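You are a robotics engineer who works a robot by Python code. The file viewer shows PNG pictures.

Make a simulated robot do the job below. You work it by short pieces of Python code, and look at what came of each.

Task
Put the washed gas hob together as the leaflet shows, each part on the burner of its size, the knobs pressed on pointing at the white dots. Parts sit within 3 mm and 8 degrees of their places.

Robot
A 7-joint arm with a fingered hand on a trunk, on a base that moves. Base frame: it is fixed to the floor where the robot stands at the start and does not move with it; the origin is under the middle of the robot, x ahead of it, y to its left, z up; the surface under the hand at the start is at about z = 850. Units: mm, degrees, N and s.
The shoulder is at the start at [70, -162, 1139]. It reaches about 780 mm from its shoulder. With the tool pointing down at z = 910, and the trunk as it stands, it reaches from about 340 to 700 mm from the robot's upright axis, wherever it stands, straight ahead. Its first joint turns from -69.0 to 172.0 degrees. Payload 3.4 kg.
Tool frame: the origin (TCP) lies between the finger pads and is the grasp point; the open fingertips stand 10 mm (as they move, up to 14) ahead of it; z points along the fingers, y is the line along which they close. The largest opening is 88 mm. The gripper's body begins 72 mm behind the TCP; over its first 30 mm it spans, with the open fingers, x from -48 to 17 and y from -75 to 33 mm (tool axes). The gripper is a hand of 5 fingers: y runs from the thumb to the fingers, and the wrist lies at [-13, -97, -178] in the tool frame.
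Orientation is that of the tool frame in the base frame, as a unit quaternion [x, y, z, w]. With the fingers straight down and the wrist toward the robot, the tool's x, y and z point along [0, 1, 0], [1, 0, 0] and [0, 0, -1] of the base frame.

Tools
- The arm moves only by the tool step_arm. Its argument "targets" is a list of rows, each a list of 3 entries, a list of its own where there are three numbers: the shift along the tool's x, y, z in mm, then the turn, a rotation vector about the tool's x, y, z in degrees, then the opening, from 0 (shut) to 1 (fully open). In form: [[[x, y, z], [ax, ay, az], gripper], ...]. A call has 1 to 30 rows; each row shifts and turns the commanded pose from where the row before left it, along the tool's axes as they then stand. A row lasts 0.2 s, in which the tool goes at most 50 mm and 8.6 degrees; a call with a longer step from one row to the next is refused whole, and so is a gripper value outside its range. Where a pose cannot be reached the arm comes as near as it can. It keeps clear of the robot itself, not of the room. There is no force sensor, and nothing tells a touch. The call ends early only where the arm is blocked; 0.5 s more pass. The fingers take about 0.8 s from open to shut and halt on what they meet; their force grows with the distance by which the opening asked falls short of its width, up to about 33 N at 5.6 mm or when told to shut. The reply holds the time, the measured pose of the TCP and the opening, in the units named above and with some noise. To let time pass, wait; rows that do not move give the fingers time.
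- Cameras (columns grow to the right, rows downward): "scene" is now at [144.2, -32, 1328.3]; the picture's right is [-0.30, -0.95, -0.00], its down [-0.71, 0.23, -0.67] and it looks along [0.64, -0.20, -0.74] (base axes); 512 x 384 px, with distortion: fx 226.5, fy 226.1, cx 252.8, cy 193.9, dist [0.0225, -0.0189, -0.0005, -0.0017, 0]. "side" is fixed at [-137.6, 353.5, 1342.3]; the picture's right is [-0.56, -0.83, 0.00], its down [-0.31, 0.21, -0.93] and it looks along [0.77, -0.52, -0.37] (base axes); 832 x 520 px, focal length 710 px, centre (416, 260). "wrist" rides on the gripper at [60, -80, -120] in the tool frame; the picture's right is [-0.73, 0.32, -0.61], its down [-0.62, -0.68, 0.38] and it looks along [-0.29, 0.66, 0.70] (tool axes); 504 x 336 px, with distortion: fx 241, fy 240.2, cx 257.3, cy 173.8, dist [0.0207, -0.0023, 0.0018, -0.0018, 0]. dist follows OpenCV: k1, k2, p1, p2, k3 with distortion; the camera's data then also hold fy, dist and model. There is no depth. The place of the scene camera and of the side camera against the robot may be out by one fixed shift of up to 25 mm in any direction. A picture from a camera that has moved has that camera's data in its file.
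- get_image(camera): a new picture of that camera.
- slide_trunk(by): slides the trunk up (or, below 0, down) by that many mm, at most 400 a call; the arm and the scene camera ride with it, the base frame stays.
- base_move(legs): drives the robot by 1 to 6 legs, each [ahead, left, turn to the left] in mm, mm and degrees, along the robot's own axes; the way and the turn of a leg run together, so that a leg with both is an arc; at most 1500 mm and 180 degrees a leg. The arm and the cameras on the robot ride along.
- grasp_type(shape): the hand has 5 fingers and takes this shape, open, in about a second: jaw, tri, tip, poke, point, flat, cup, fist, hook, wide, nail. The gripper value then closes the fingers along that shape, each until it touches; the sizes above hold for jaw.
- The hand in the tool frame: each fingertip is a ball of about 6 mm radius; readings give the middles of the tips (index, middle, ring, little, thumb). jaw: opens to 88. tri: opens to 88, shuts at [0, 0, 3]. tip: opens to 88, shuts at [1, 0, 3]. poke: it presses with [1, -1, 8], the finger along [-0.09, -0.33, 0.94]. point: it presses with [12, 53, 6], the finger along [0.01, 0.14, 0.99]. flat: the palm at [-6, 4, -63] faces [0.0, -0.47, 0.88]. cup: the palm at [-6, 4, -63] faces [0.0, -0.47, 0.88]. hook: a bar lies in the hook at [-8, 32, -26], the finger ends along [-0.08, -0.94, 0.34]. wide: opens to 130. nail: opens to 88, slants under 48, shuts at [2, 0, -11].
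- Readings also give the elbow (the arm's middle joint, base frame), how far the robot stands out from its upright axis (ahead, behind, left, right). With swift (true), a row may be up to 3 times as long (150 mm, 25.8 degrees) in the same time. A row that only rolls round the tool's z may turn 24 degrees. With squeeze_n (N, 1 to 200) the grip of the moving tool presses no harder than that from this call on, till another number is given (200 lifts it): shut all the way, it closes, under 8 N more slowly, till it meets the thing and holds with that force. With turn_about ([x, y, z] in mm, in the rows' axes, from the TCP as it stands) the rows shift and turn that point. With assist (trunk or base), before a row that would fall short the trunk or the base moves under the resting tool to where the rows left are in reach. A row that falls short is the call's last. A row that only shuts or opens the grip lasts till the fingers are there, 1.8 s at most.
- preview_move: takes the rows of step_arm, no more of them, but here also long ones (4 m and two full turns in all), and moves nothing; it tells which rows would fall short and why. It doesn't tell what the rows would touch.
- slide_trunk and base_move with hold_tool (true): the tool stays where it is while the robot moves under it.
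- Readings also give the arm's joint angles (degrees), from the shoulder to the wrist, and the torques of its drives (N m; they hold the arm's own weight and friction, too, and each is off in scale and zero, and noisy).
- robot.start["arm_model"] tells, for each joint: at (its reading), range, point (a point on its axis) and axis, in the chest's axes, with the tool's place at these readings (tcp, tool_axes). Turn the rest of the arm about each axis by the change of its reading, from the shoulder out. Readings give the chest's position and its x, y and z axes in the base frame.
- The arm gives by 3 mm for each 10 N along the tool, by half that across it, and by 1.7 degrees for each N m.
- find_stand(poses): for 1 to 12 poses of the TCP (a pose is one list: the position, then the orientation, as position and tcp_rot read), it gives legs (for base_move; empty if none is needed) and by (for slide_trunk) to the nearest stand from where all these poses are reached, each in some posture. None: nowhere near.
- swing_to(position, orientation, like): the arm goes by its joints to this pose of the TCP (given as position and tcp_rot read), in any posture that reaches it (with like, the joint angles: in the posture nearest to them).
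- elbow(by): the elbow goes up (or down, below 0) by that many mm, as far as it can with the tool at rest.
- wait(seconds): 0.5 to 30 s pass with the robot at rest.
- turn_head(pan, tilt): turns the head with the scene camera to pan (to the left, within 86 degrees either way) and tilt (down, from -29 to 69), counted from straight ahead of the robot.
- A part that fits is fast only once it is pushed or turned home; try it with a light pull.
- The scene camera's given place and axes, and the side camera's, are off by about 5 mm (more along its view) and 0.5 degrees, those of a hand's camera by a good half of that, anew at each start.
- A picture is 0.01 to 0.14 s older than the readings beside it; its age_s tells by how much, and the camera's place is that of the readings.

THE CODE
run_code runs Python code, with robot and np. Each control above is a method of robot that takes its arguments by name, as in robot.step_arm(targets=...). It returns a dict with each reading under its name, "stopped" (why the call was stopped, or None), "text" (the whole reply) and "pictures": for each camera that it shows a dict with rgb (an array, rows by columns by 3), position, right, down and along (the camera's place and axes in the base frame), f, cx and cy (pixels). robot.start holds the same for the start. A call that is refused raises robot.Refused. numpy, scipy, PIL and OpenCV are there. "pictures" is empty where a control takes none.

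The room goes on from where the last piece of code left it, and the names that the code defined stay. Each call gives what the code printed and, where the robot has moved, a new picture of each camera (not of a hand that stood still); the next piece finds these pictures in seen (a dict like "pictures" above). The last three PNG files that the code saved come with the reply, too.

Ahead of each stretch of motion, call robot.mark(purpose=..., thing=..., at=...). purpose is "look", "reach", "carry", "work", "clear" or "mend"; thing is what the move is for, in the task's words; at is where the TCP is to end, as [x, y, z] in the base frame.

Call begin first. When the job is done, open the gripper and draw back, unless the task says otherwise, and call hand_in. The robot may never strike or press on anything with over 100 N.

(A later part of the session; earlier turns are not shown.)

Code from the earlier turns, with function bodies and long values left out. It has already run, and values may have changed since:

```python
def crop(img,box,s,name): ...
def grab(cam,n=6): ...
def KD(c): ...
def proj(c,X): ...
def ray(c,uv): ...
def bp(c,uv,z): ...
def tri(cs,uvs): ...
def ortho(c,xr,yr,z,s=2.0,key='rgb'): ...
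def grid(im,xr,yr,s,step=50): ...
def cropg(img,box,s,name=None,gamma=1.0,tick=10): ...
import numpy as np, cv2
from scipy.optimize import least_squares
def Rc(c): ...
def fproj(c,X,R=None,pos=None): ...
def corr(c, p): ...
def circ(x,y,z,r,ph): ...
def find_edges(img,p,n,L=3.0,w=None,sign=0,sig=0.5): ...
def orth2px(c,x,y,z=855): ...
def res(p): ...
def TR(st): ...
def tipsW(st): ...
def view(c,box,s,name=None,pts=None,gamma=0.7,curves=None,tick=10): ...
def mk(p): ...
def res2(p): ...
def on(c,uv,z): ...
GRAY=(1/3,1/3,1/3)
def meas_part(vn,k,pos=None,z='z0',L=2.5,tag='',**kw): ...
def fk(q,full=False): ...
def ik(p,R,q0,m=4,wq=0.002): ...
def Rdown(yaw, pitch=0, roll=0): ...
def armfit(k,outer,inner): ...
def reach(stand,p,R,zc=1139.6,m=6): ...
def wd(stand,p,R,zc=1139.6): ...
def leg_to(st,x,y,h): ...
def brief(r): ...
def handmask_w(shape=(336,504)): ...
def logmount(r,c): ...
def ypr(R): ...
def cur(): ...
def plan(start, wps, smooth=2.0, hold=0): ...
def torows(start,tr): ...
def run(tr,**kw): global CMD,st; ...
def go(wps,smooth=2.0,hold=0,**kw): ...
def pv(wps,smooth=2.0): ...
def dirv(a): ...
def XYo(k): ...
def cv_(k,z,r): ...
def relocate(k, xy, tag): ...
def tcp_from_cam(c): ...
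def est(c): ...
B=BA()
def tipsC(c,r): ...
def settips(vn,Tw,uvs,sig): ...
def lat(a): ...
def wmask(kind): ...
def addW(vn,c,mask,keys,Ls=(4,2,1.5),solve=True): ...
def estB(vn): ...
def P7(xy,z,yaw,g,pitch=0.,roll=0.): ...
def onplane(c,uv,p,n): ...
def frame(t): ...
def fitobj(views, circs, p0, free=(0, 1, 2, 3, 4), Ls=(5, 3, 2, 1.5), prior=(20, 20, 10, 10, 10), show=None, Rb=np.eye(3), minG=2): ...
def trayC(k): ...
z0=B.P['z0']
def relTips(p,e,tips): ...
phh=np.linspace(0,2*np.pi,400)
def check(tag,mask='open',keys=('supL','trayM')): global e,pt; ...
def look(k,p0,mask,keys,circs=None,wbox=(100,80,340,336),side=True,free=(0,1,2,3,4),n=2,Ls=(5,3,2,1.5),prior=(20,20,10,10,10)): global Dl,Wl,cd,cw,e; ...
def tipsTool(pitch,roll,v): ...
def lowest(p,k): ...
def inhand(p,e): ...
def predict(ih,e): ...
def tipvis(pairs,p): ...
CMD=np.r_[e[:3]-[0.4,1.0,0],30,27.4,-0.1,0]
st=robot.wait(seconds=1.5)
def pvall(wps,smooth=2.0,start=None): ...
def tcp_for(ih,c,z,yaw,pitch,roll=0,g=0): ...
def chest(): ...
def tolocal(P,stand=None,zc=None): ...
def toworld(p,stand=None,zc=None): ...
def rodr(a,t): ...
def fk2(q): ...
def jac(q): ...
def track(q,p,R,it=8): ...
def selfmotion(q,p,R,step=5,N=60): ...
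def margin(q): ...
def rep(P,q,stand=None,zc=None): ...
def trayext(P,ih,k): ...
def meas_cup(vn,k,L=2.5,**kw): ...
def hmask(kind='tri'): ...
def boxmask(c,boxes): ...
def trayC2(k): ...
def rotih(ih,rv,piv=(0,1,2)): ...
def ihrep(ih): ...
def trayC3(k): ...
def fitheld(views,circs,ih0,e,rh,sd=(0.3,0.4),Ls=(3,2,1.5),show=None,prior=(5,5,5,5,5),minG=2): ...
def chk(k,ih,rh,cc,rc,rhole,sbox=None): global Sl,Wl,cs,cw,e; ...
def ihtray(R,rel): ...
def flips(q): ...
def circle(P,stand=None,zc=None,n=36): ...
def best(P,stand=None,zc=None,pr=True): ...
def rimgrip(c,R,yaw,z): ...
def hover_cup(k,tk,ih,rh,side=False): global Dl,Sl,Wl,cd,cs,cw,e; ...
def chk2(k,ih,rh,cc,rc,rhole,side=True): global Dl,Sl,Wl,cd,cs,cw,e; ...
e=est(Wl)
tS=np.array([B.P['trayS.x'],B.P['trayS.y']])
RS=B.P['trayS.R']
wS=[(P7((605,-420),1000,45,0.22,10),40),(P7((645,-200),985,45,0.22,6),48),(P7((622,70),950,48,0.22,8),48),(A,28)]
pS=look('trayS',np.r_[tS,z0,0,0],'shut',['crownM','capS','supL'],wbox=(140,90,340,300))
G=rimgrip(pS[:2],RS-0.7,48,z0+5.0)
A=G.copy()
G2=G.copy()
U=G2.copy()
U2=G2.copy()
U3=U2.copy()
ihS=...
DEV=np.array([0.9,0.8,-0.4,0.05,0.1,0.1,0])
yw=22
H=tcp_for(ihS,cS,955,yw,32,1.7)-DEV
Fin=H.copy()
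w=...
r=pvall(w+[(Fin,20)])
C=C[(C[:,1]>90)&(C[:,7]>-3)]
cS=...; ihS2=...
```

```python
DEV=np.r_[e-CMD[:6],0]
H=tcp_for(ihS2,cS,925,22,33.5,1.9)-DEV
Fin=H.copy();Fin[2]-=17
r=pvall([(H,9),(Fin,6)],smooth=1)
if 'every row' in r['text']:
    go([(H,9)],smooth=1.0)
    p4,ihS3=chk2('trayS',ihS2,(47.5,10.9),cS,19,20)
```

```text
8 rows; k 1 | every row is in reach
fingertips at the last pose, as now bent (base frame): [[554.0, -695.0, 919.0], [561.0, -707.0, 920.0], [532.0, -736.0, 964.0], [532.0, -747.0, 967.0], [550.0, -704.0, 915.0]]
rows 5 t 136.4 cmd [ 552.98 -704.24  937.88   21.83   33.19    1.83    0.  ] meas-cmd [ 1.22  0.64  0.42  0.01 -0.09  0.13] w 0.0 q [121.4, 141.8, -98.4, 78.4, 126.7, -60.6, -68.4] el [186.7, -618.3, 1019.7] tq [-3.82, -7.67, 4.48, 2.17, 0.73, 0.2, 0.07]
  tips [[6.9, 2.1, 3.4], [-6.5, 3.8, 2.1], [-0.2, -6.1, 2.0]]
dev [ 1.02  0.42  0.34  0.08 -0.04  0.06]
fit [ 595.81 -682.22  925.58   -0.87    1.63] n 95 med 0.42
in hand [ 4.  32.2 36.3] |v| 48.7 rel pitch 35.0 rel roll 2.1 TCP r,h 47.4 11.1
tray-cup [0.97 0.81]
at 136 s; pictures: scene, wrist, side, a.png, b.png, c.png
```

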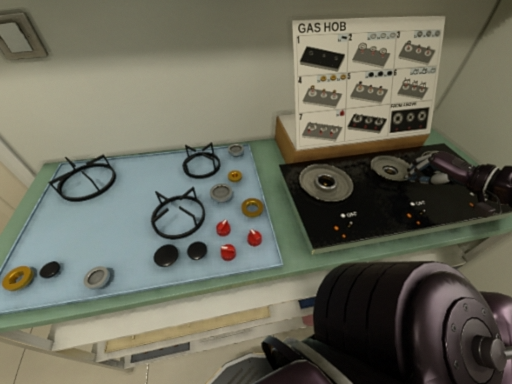

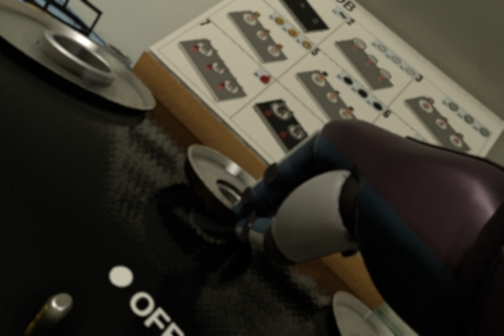

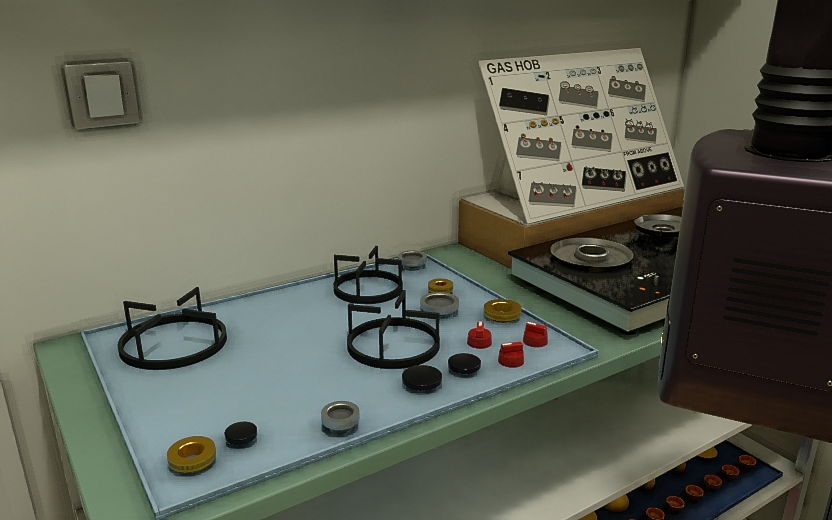

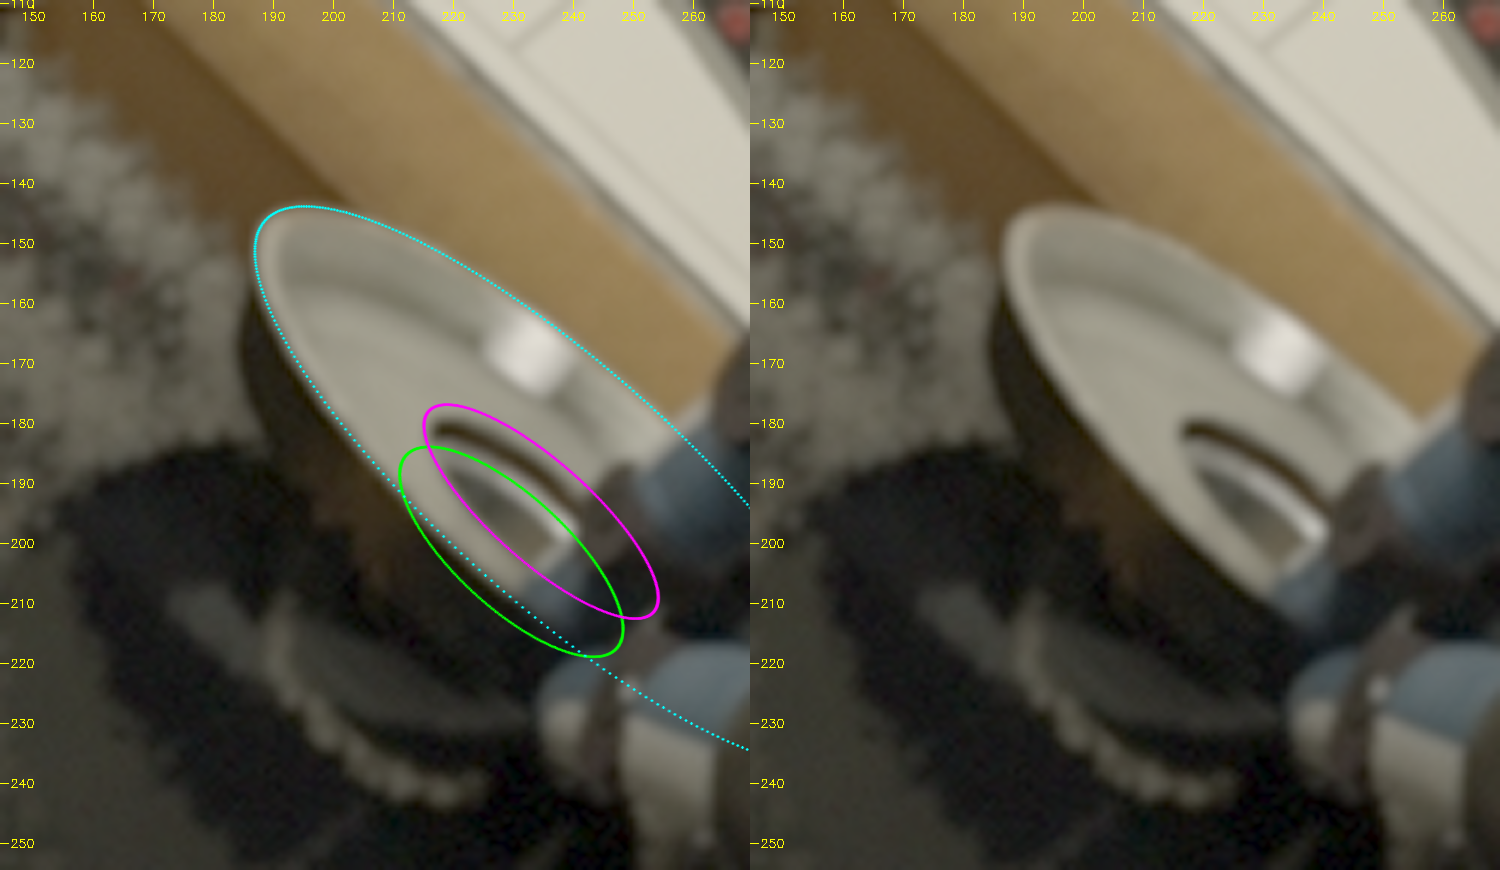

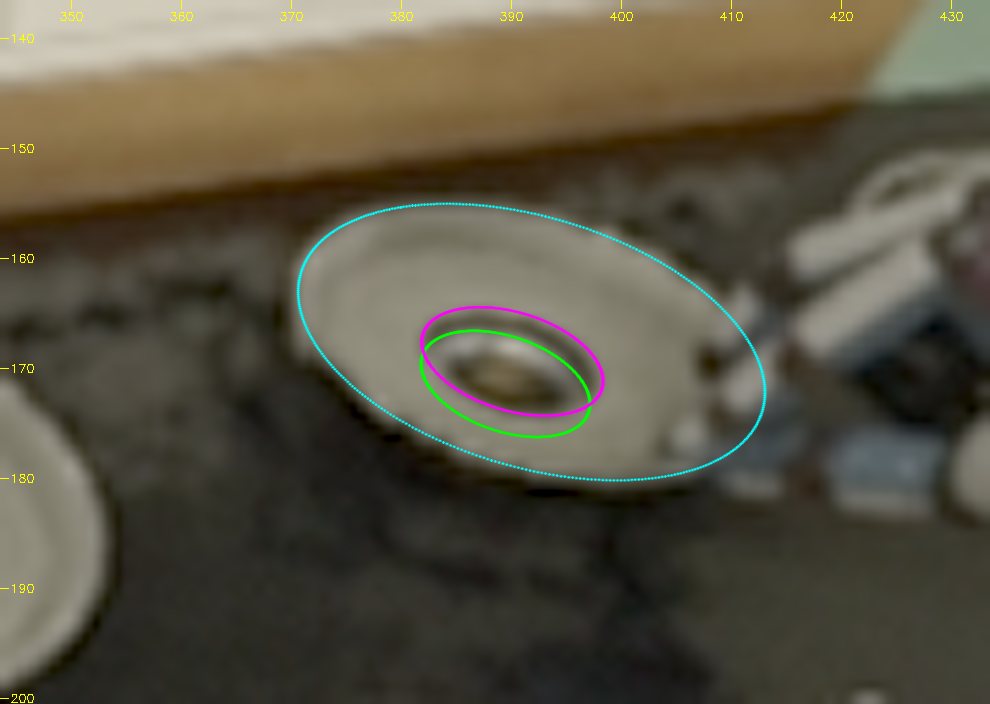

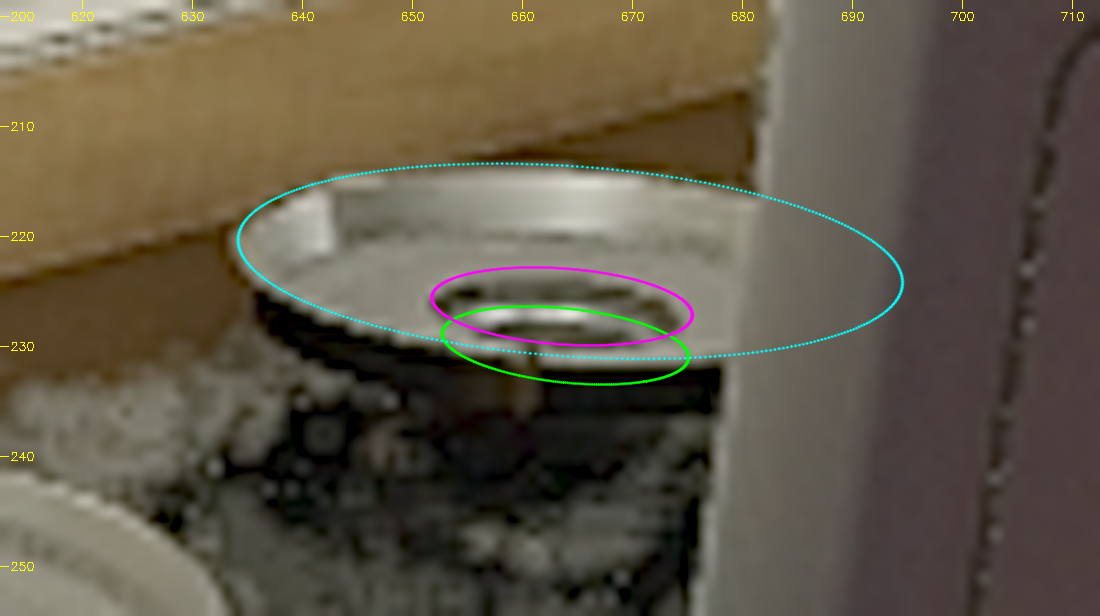

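```python
H=CMD.copy();H[:2]+=[-0.8,-0.7];H[2]-=1.5
H2=H.copy();H2[2]-=8
go([(H,3),(H2,4)],smooth=0.8)
p5,ihS4=chk2('trayS',ihS3,(47.5,10.9),cS,19,20)
```

```text
rows 4 t 137.6 cmd [ 552.18 -704.94  928.38   21.83   33.19    1.83    0.  ] meas-cmd [0.52 2.04 1.32 0.14 0.11 0.23] w 0.0 q [122.6, 142.2, -99.4, 77.9, 126.5, -60.7, -69.5] el [186.3, -616.1, 1013.7] tq [-4.77, -7.31, 3.97, 2.14, 0.5, 0.09, 0.07]
  tips [[6.9, 2.1, 3.4], [-7.7, -6.0, -3.2], [9.0, -7.3, 2.1]]
dev [0.6  0.28 1.14 0.16 0.06 0.09]
fit [ 594.26 -682.06  917.5    -1.32    0.97] n 59 med 0.76
in hand [ 5.  32.5 35.9] |v| 48.7 rel pitch 34.6 rel roll 2.8 TCP r,h 47.5 10.8
tray-cup [-0.58  0.97]
at 138 s; pictures: scene, wrist, side, a.png, b.png, c.png
```

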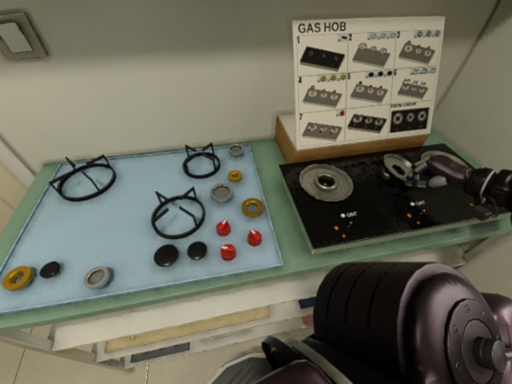

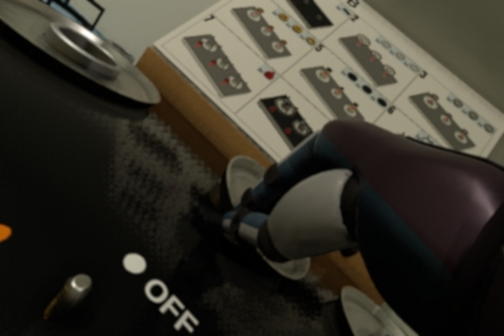

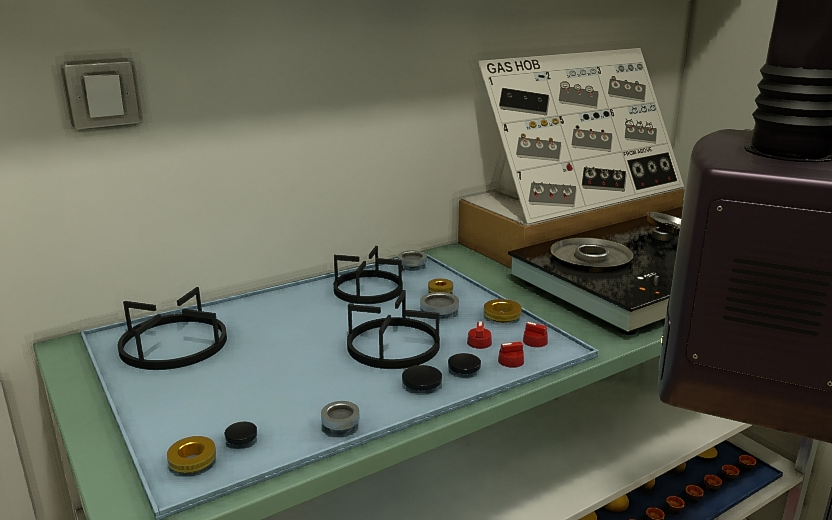

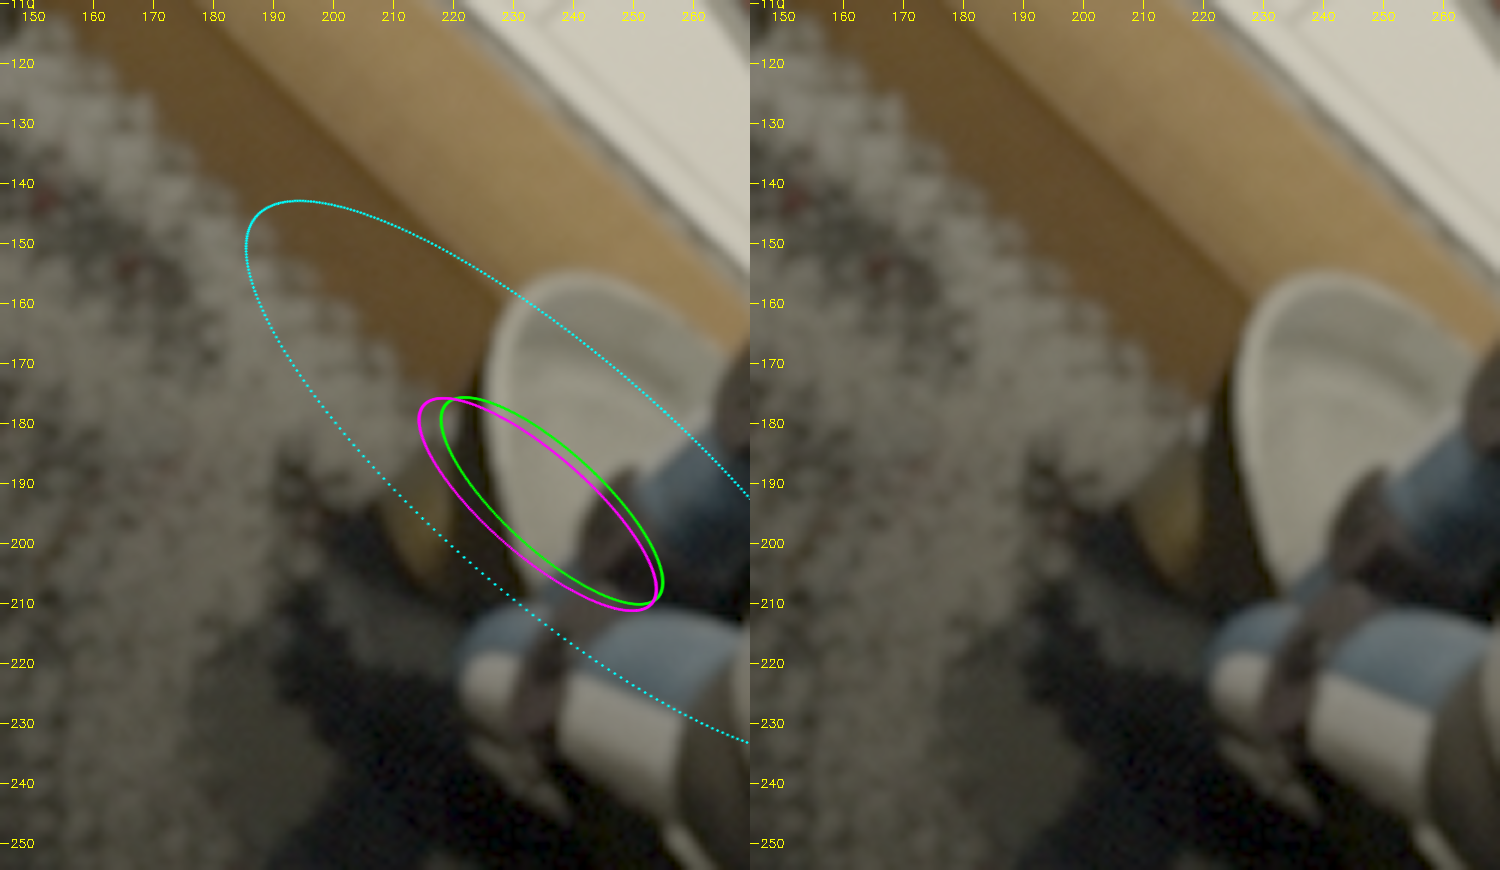

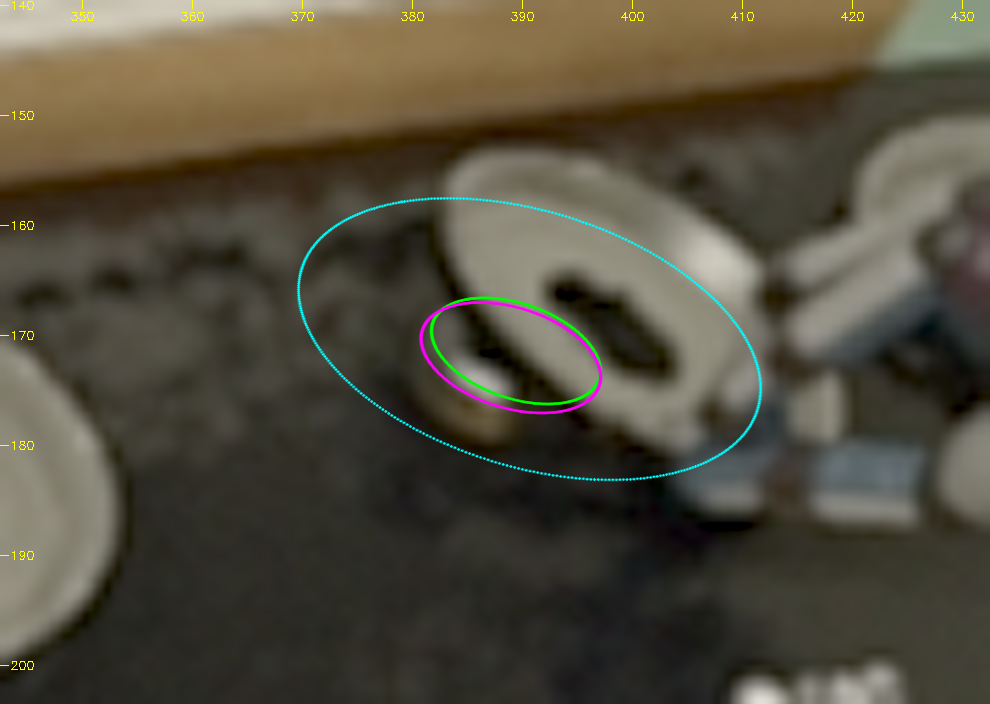

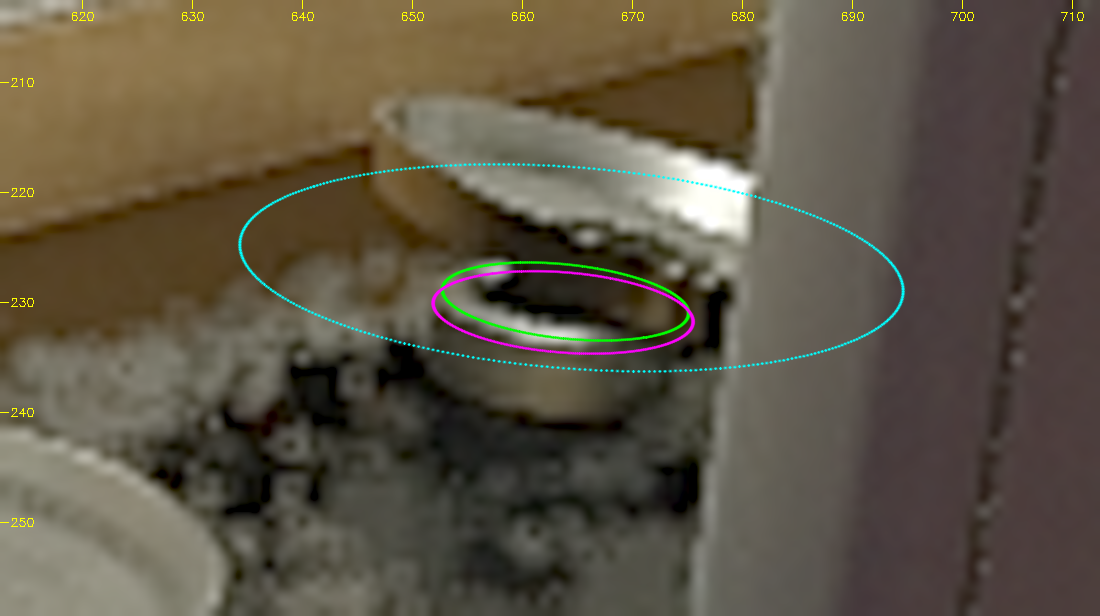

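```python
print(st['text'])
Wl=grab('wrist',2);Sl=grab('scene',2);Dl=grab('side',2);e=est(Wl);cw=B.fix(Wl,'wrist');cs=B.fix(Sl,'sc2');cd=B.fix(Dl,'side')
view(cw,(200,140,330,295),7,'a.png',gamma=0.5)
view(cs,(370,140,440,195),14,'b.png',gamma=0.55)
view(cd,(635,200,695,250),16,'c.png',gamma=0.55)
```

```text
time: 137.6
position: [552.7, -702.9, 929.7]
tcp_rot: [0.54, 0.791, 0.247, 0.146]
gripper_width: 0.0
shape: tri
fingertips: [[6.9, 2.1, 3.4], [-7.7, -6.0, -3.2], [-21.2, -2.9, -54.9], [-30.9, -4.7, -59.6], [9.0, -7.3, 2.1]]
joint angles: [122.6, 142.2, -99.4, 77.9, 126.5, -60.7, -69.5]
joint torques: [-4.77, -7.31, 3.97, 2.14, 0.5, 0.09, 0.07]
elbow: [186.3, -616.1, 1013.7]
joints allow a turn about the tool's z of: [220.0, -30.0]
trunk travel left (down, up): [-625.0, 315.0]
robot x, y, heading: [108.1, -231.3, 29.8]
stands out: [261.0, 261.0, 261.0, 681.0]
chest position: [106.3, -236.5, 1140.0]
chest axes: [[0.8668, 0.4987, 0.0012], [-0.4987, 0.8668, 0.0024], [0.0001, -0.0027, 1.0]]
head pan, tilt: [-42.0, 48.0]
at 138 s; pictures: a.png, b.png, c.png
```

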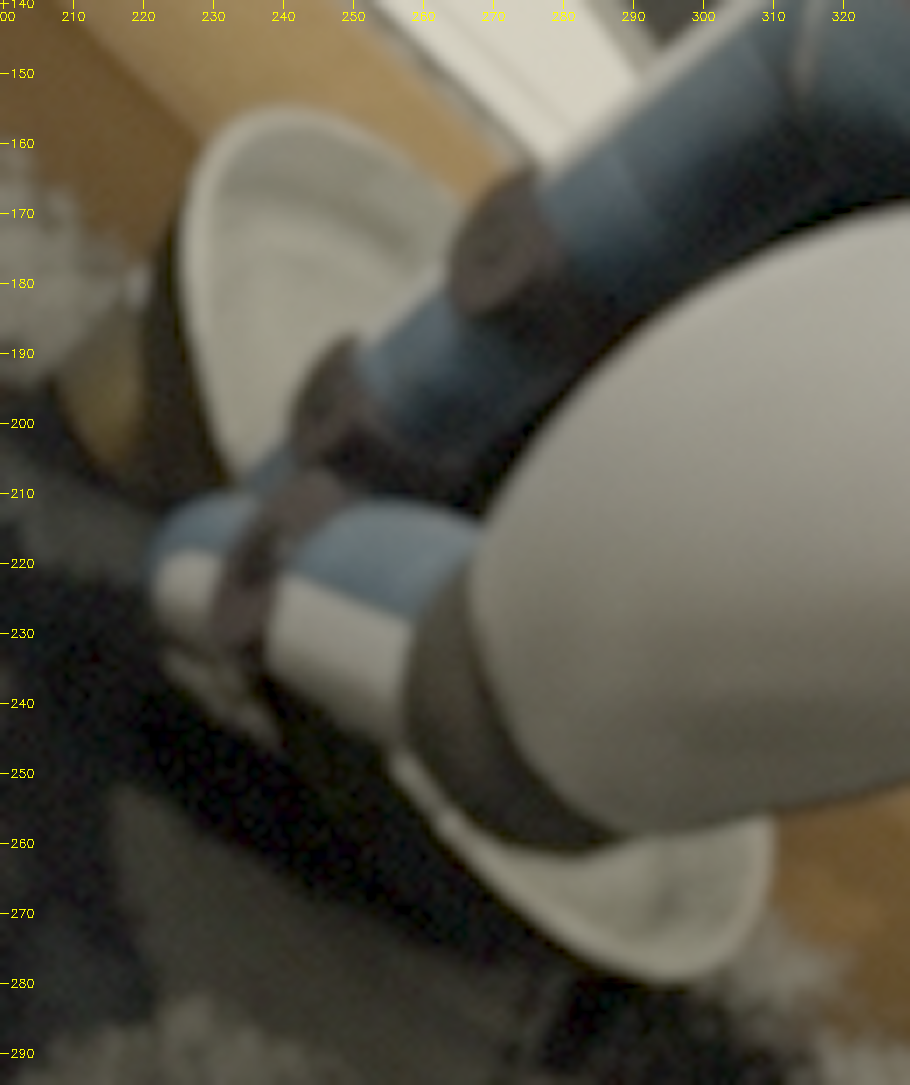

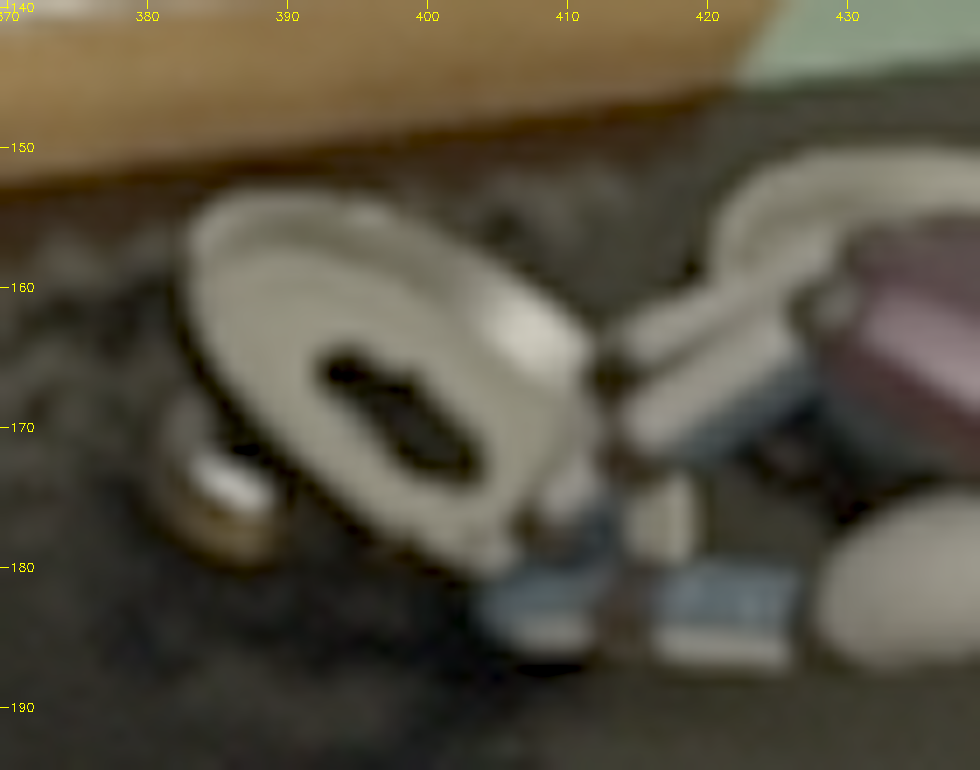

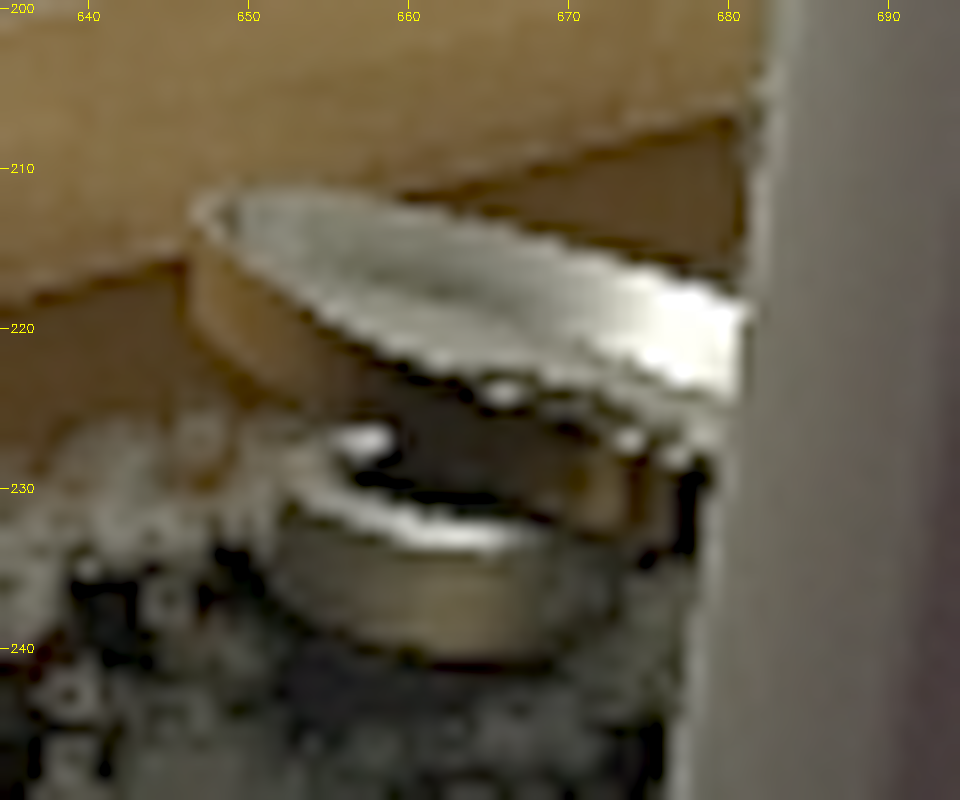

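```python
def fitpts(obs,p0,R,h=10.2):
    ph=np.linspace(0,2*np.pi,720)
    def f(p):
        X=p[:3]+circ(0,0,h,R,ph)@frame(p[3:]).T;r=[]
        for c,uv in obs:
            U=fproj(c,X);r+=[np.linalg.norm(U-np.array(q),axis=1).min() for q in uv]
        return np.array(r)
    s=least_squares(f,p0,diff_step=None,x_scale=1);print(s.x,np.round(s.fun,1));return s.x
obs=[(cw,[(240,155),(230,160),(225.5,175),(227,192),(232,207),(252,158),(262,165),(257,252),(270,268),(285,277.5),(297,279.5),(307,272),(309.5,260)]),
     (cs,[(390,153),(383,158),(400,156),(410,162.5),(385,165.5),(392,173.5),(400,179.3)]),(cd,[(647,213),(655,211.5),(670,215),(660,222.3)])]
p=fitpts(obs,np.array([596,-720,920,12,0.]),RS)
p6=fitobj([(cw,hmask(),.4),(cs,boxmask(cs,[(404,165,470,195)]),.5),(cd,boxmask(cd,[(676,150,832,300)]),.5)],[(10.2,RS,'all',None,0)],p,Ls=(2,1.5),show=[((200,140,330,295),7,'a.png'),((370,140,440,195),14,'b.png'),((635,200,695,250),16,'c.png')])
lowest(p6,'trayS');ih6=inhand(p6,e);ihrep(ih6);relTips(p6,e,st['fingertips'])
cu=circ(*cS,921,19,phh);t=(cu-p6[:3])@frame(p6[3:]);rr=np.hypot(t[:,0],t[:,1]);m=(rr<RS-4.5)&(rr>20)
print('cup rim under floor: h max',t[m,2].max().round(1),'at',cu[m][t[m,2].argmax()].round())
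```

```text
[ 595.24 -710.59  920.74   13.3    -8.31] [0.7 0.4 0.2 0.2 0.7 0.9 0.5 0.7 0.8 0.5 0.4 0.6 0.3 0.5 0.8 0.1 0.  0.8 0.6 0.6 1.1 0.5 0.6 0.9]
fit [ 594.24 -710.22  921.31   13.54   -7.47] n 135 med 0.66 sd [0.48 0.16 0.22 0.23 0.32]
lowest foot z 909.0 tilt 15.5 about lat -12.0 about dir 9.8
in hand [-20.9  26.3  26.2] |v| 42.6 rel pitch 21.2 rel roll -7.8 TCP r,h 40.9 12.0
r,h: [(42.5, 8.6), (43.5, 13.8), (57.2, 64.5), (59.9, 69.5), (50.7, 6.2)]
cup rim under floor: h max -2.0 at [ 581. -696.  921.]
at 138 s; pictures: a.png, b.png, c.png
```

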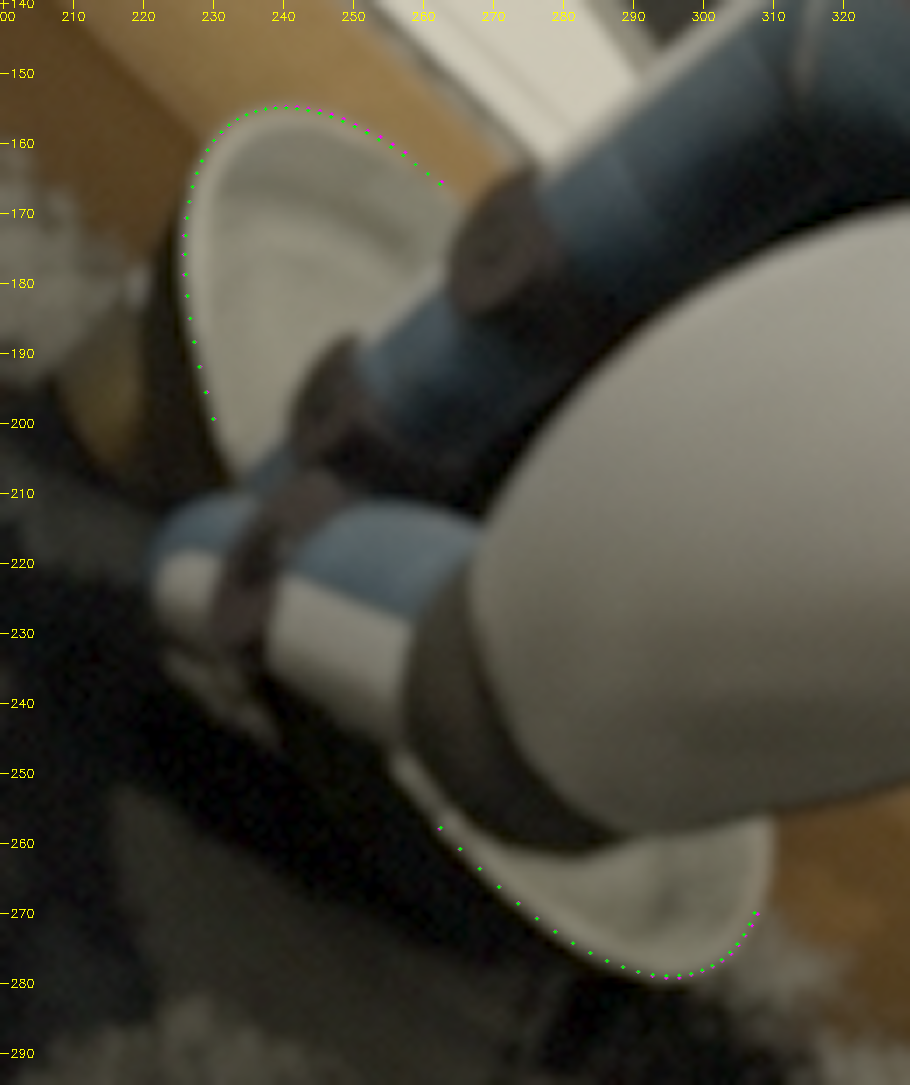

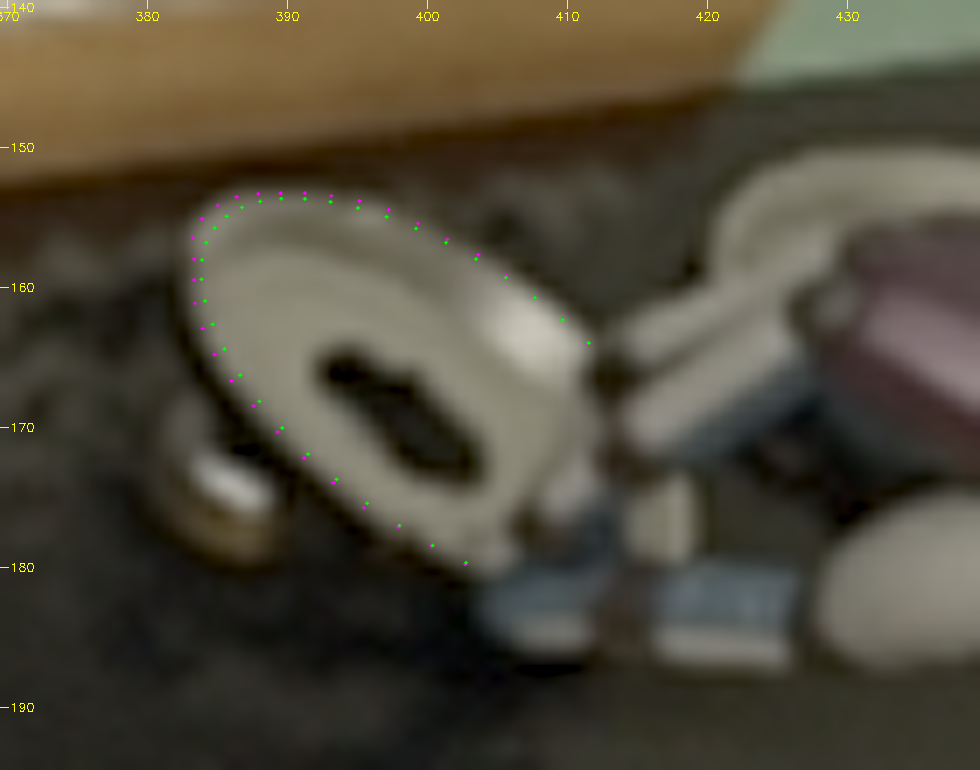

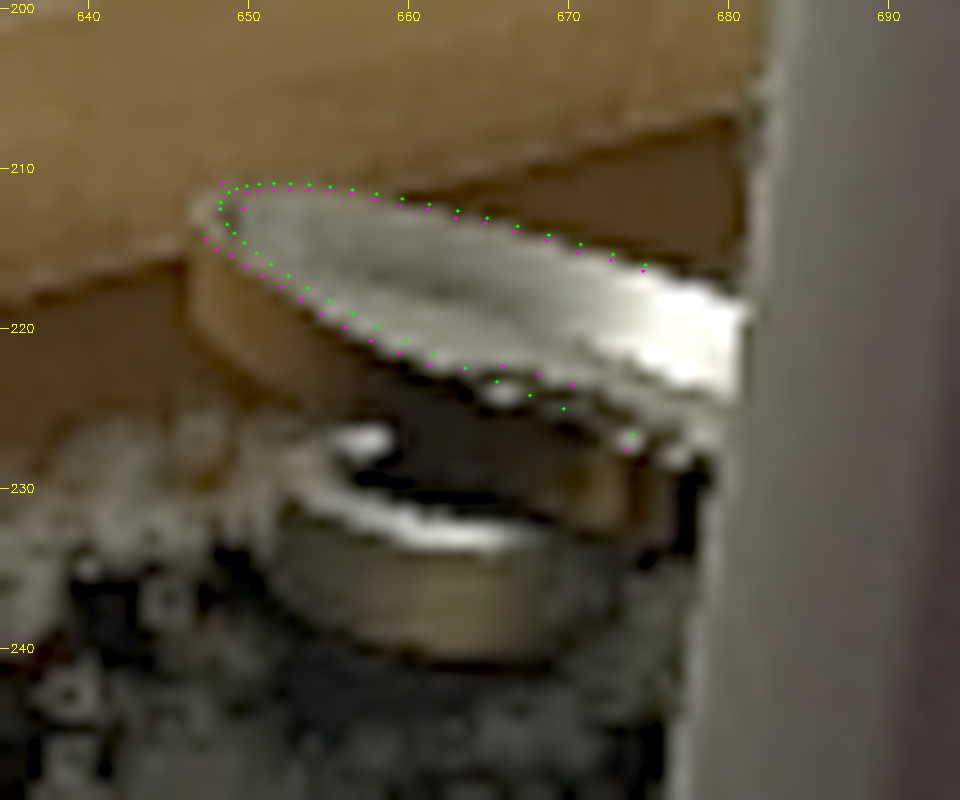

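```python
def tiltdir(p):
    n=frame(p[3:])[:,2];u=-n[:2]/np.linalg.norm(n[:2]);return u,np.array([-u[1],u[0]])
u,v=tiltdir(p6);d=cS-p6[:2];print(u,d@u,d@v)
W1=CMD.copy();W1[:2]+=(d@v)*v+6*u;W1[2]+=2
W2=W1.copy();W2[:2]+=(d@u-6-5)*u
robot.mark(purpose='mend',thing='small drip tray',at=list(CMD[:3]+np.r_[d,0]))
go([(W1,6),(W2,6)],smooth=0.8)
def fitfree(k,p0,Ls=(5,3,2,1.5),smask=None,side=True):
    global e,cw,cs,cd
    Wl=grab('wrist',2);Sl=grab('scene',2);Dl=grab('side',2);e=est(Wl);cw=B.fix(Wl,'wrist');cs=B.fix(Sl,'sc2');cd=B.fix(Dl,'side')
    R=B.P[k+'.R'];us=fproj(cs,p0[:3])[0].astype(int);ud=fproj(cd,p0[:3])[0].astype(int);ut=fproj(cs,e[:3])[0].astype(int)
    p=fitobj([(cw,hmask(),.4),(cs,boxmask(cs,[(ut[0]-8,ut[1]-14,512,ut[1]+20)]),.5),(cd,boxmask(cd,[(676,150,832,300)]),.5)],[(10.2,R,'all',None,0)],p0,Ls=Ls,
       show=[((170,125,330,295),6,'a.png'),((us[0]-35,us[1]-27,us[0]+40,us[1]+27),13,'b.png'),((ud[0]-38,ud[1]-25,ud[0]+25,ud[1]+25),15,'c.png')])
    lowest(p,k);ih=inhand(p,e);ihrep(ih);relTips(p,e,st['fingertips']);return p,ih
p7,ih7=fitfree('trayS',predict(ih6,CMD[:6]+np.r_[0.6,0.3,1.1,0.15,0.05,0.1]));print(p7[:2]-cS)
```

```text
[0.48 0.88] 24.100062275234695 12.602519409871338
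rows 6 t 139.2 cmd [ 550.36 -682.13  930.38   21.83   33.19    1.83    0.  ] meas-cmd [ 1.24  1.33  0.42 -0.13 -0.14  0.  ] w 0.0 q [121.6, 145.0, -100.2, 85.6, 124.8, -56.7, -65.8] el [172.2, -609.8, 1012.6] tq [-4.3, -7.38, 3.95, 3.01, 0.89, 0.01, 0.14]
  tips [[7.5, 2.3, 3.7], [-8.0, -3.6, -0.7], [7.2, -6.2, 2.6]]
fit [ 595.45 -682.6   920.05   14.34   -3.58] n 138 med 0.44 sd [0.74 0.23 0.27 0.26 0.28]
lowest foot z 908.2 tilt 14.8 about lat -8.7 about dir 12.0
in hand [-17.7  29.5  31.8] |v| 46.9 rel pitch 24.4 rel roll -10.0 TCP r,h 44.9 13.5
r,h: [(45.5, 9.8), (45.3, 14.0), (66.1, 66.2), (68.9, 70.4), (51.9, 7.4)]
[0.61 0.43]
at 139 s; pictures: scene, wrist, side, a.png, b.png, c.png
```

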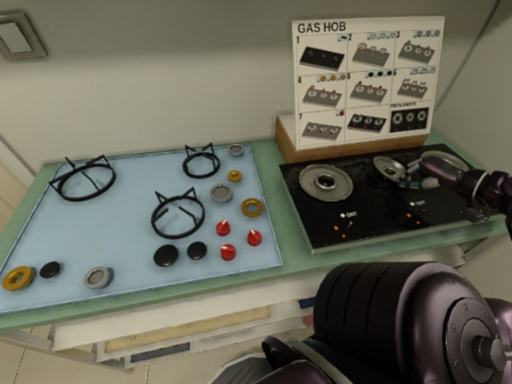

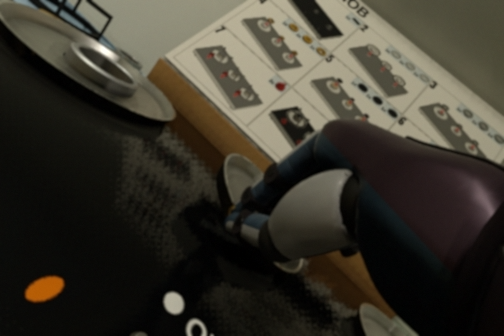

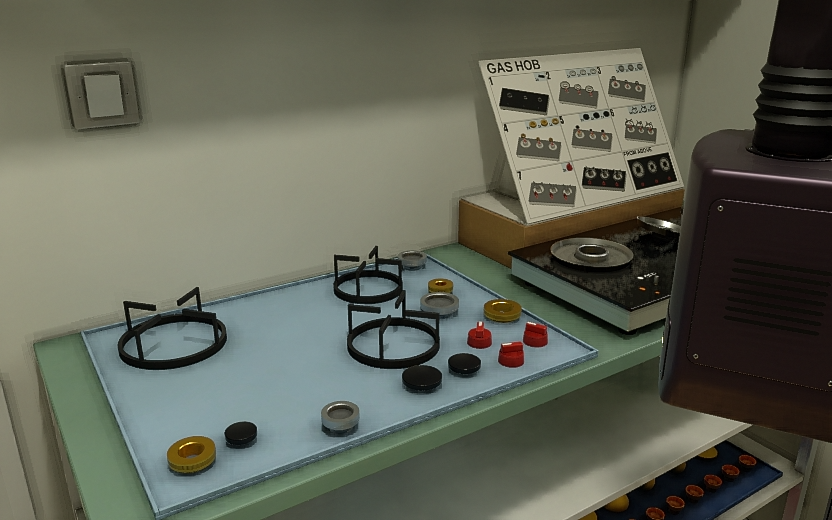

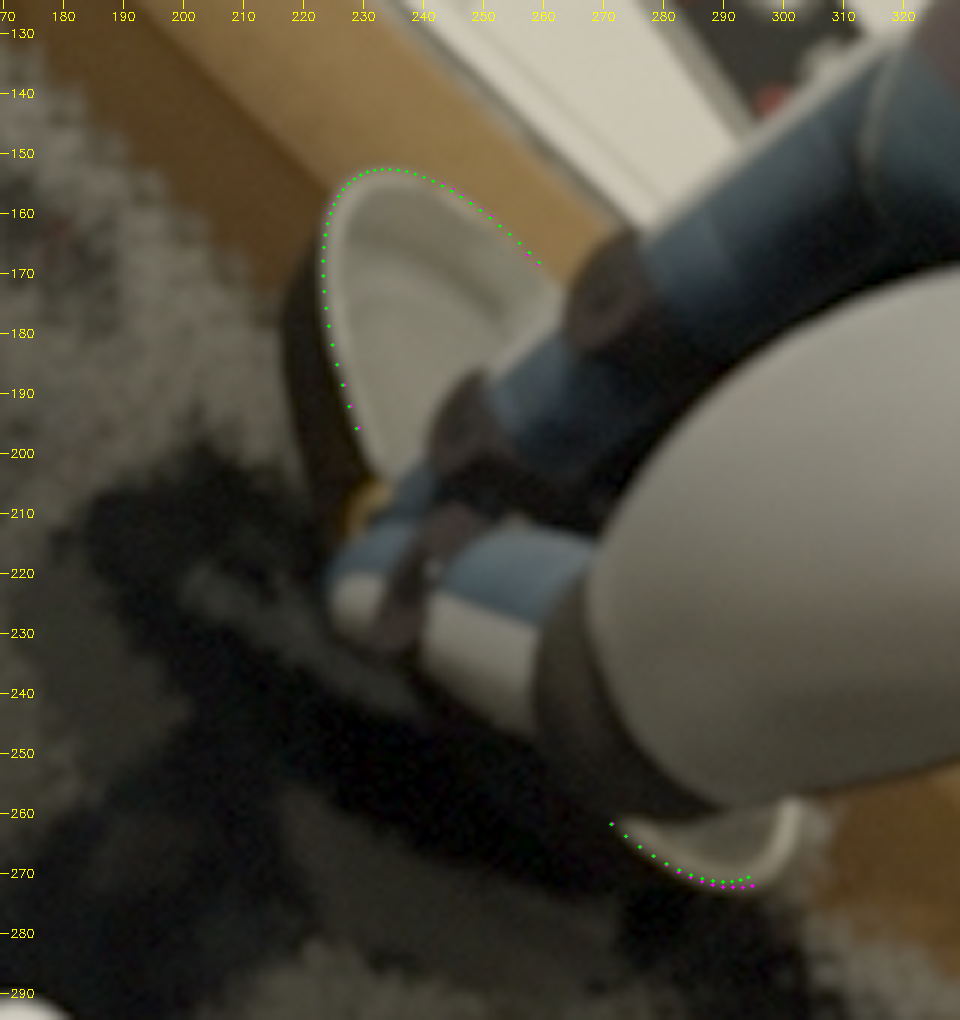

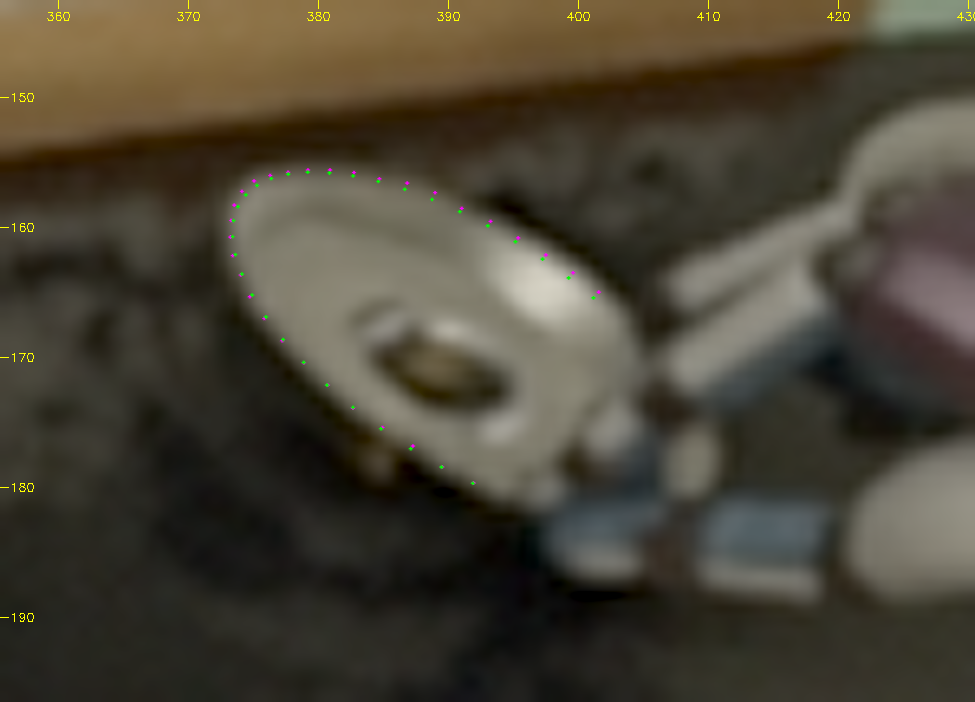

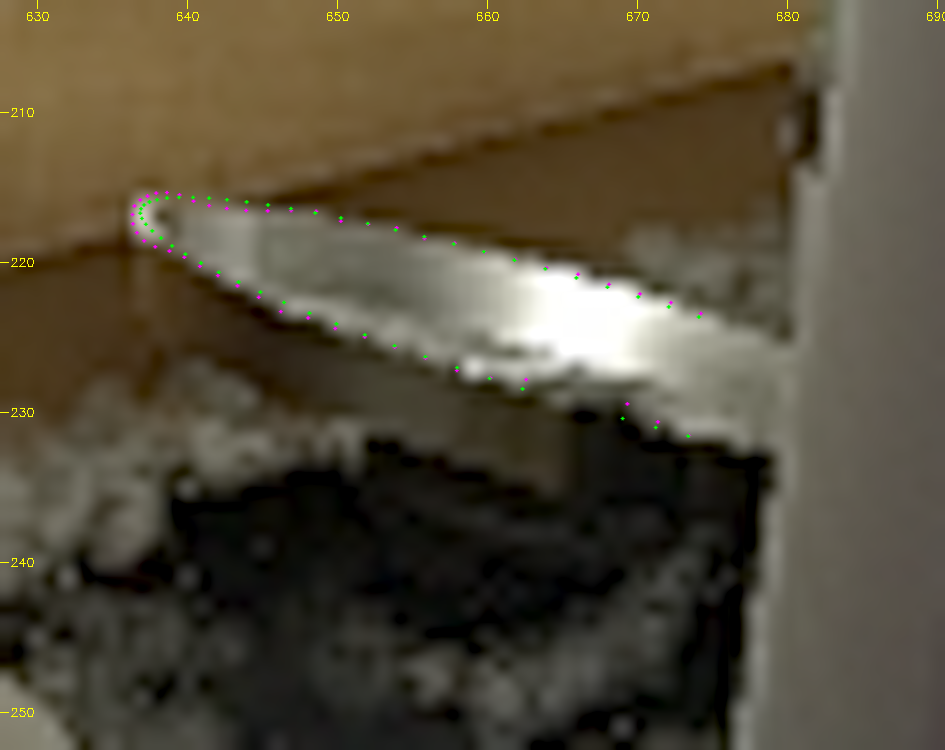

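```python
O=CMD.copy();O[2]-=2.5;O[5]=-2
O1=O.copy();O1[6]=0.16
U=O1.copy();U[2]+=20;U[6]=0.2;U[4]=31
U2=U.copy();U2[2]+=35;U2[4]=20;U2[5]=0;U2[:2]+=[8,18];U2[6]=0.5
robot.mark(purpose='clear',thing='small drip tray',at=list(U2[:3]))
run(np.vstack([[O,O1,O1],plan(O1,[(U,10),(U2,25)],1.0)]))
print([l for l in st['text'].split('\n') if 'reach' in l])
Wl=grab('wrist',2);Sl=grab('scene',2);Dl=grab('side',2);e=est(Wl);cw=B.fix(Wl,'wrist');cs=B.fix(Sl,'sc2');cd=B.fix(Dl,'side')
p=fitobj([(cw,wmask('open'),.4),(cs,None,.5),(cd,boxmask(cd,[(676,150,832,300)]),.5)],[(B.P['ht'],RS,'all',GRAY,-1)],np.r_[cS,909,0,0],Ls=(4,3,2,1.5),show=[((100,120,330,336),4,'a.png'),((290,140,480,210),7,'b.png')])
print(p[:2]-cS)
```

```text
rows 8 t 141.9 cmd [ 558.36 -664.13  982.88   21.83   20.      0.      0.5 ] meas-cmd [ 1.04  1.63 -0.18  0.09  0.22 -0.1 ] w 41.7 q [104.3, 139.1, -92.3, 95.2, 118.0, -53.5, -46.9] el [179.9, -632.8, 1086.9] tq [-3.63, -3.17, 4.7, 0.88, 0.5, 0.37, 0.03]
  tips [[6.9, 27.6, 4.3], [-7.9, 27.9, 3.1], [-0.3, -27.6, 3.0]]
[]
fit [ 596.61 -682.36  908.95    0.07   -0.84] n 170 med 0.41 sd [0.4  0.16 0.37 0.39 0.28]
[1.77 0.67]
at 142 s; pictures: scene, wrist, side, a.png, b.png
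```

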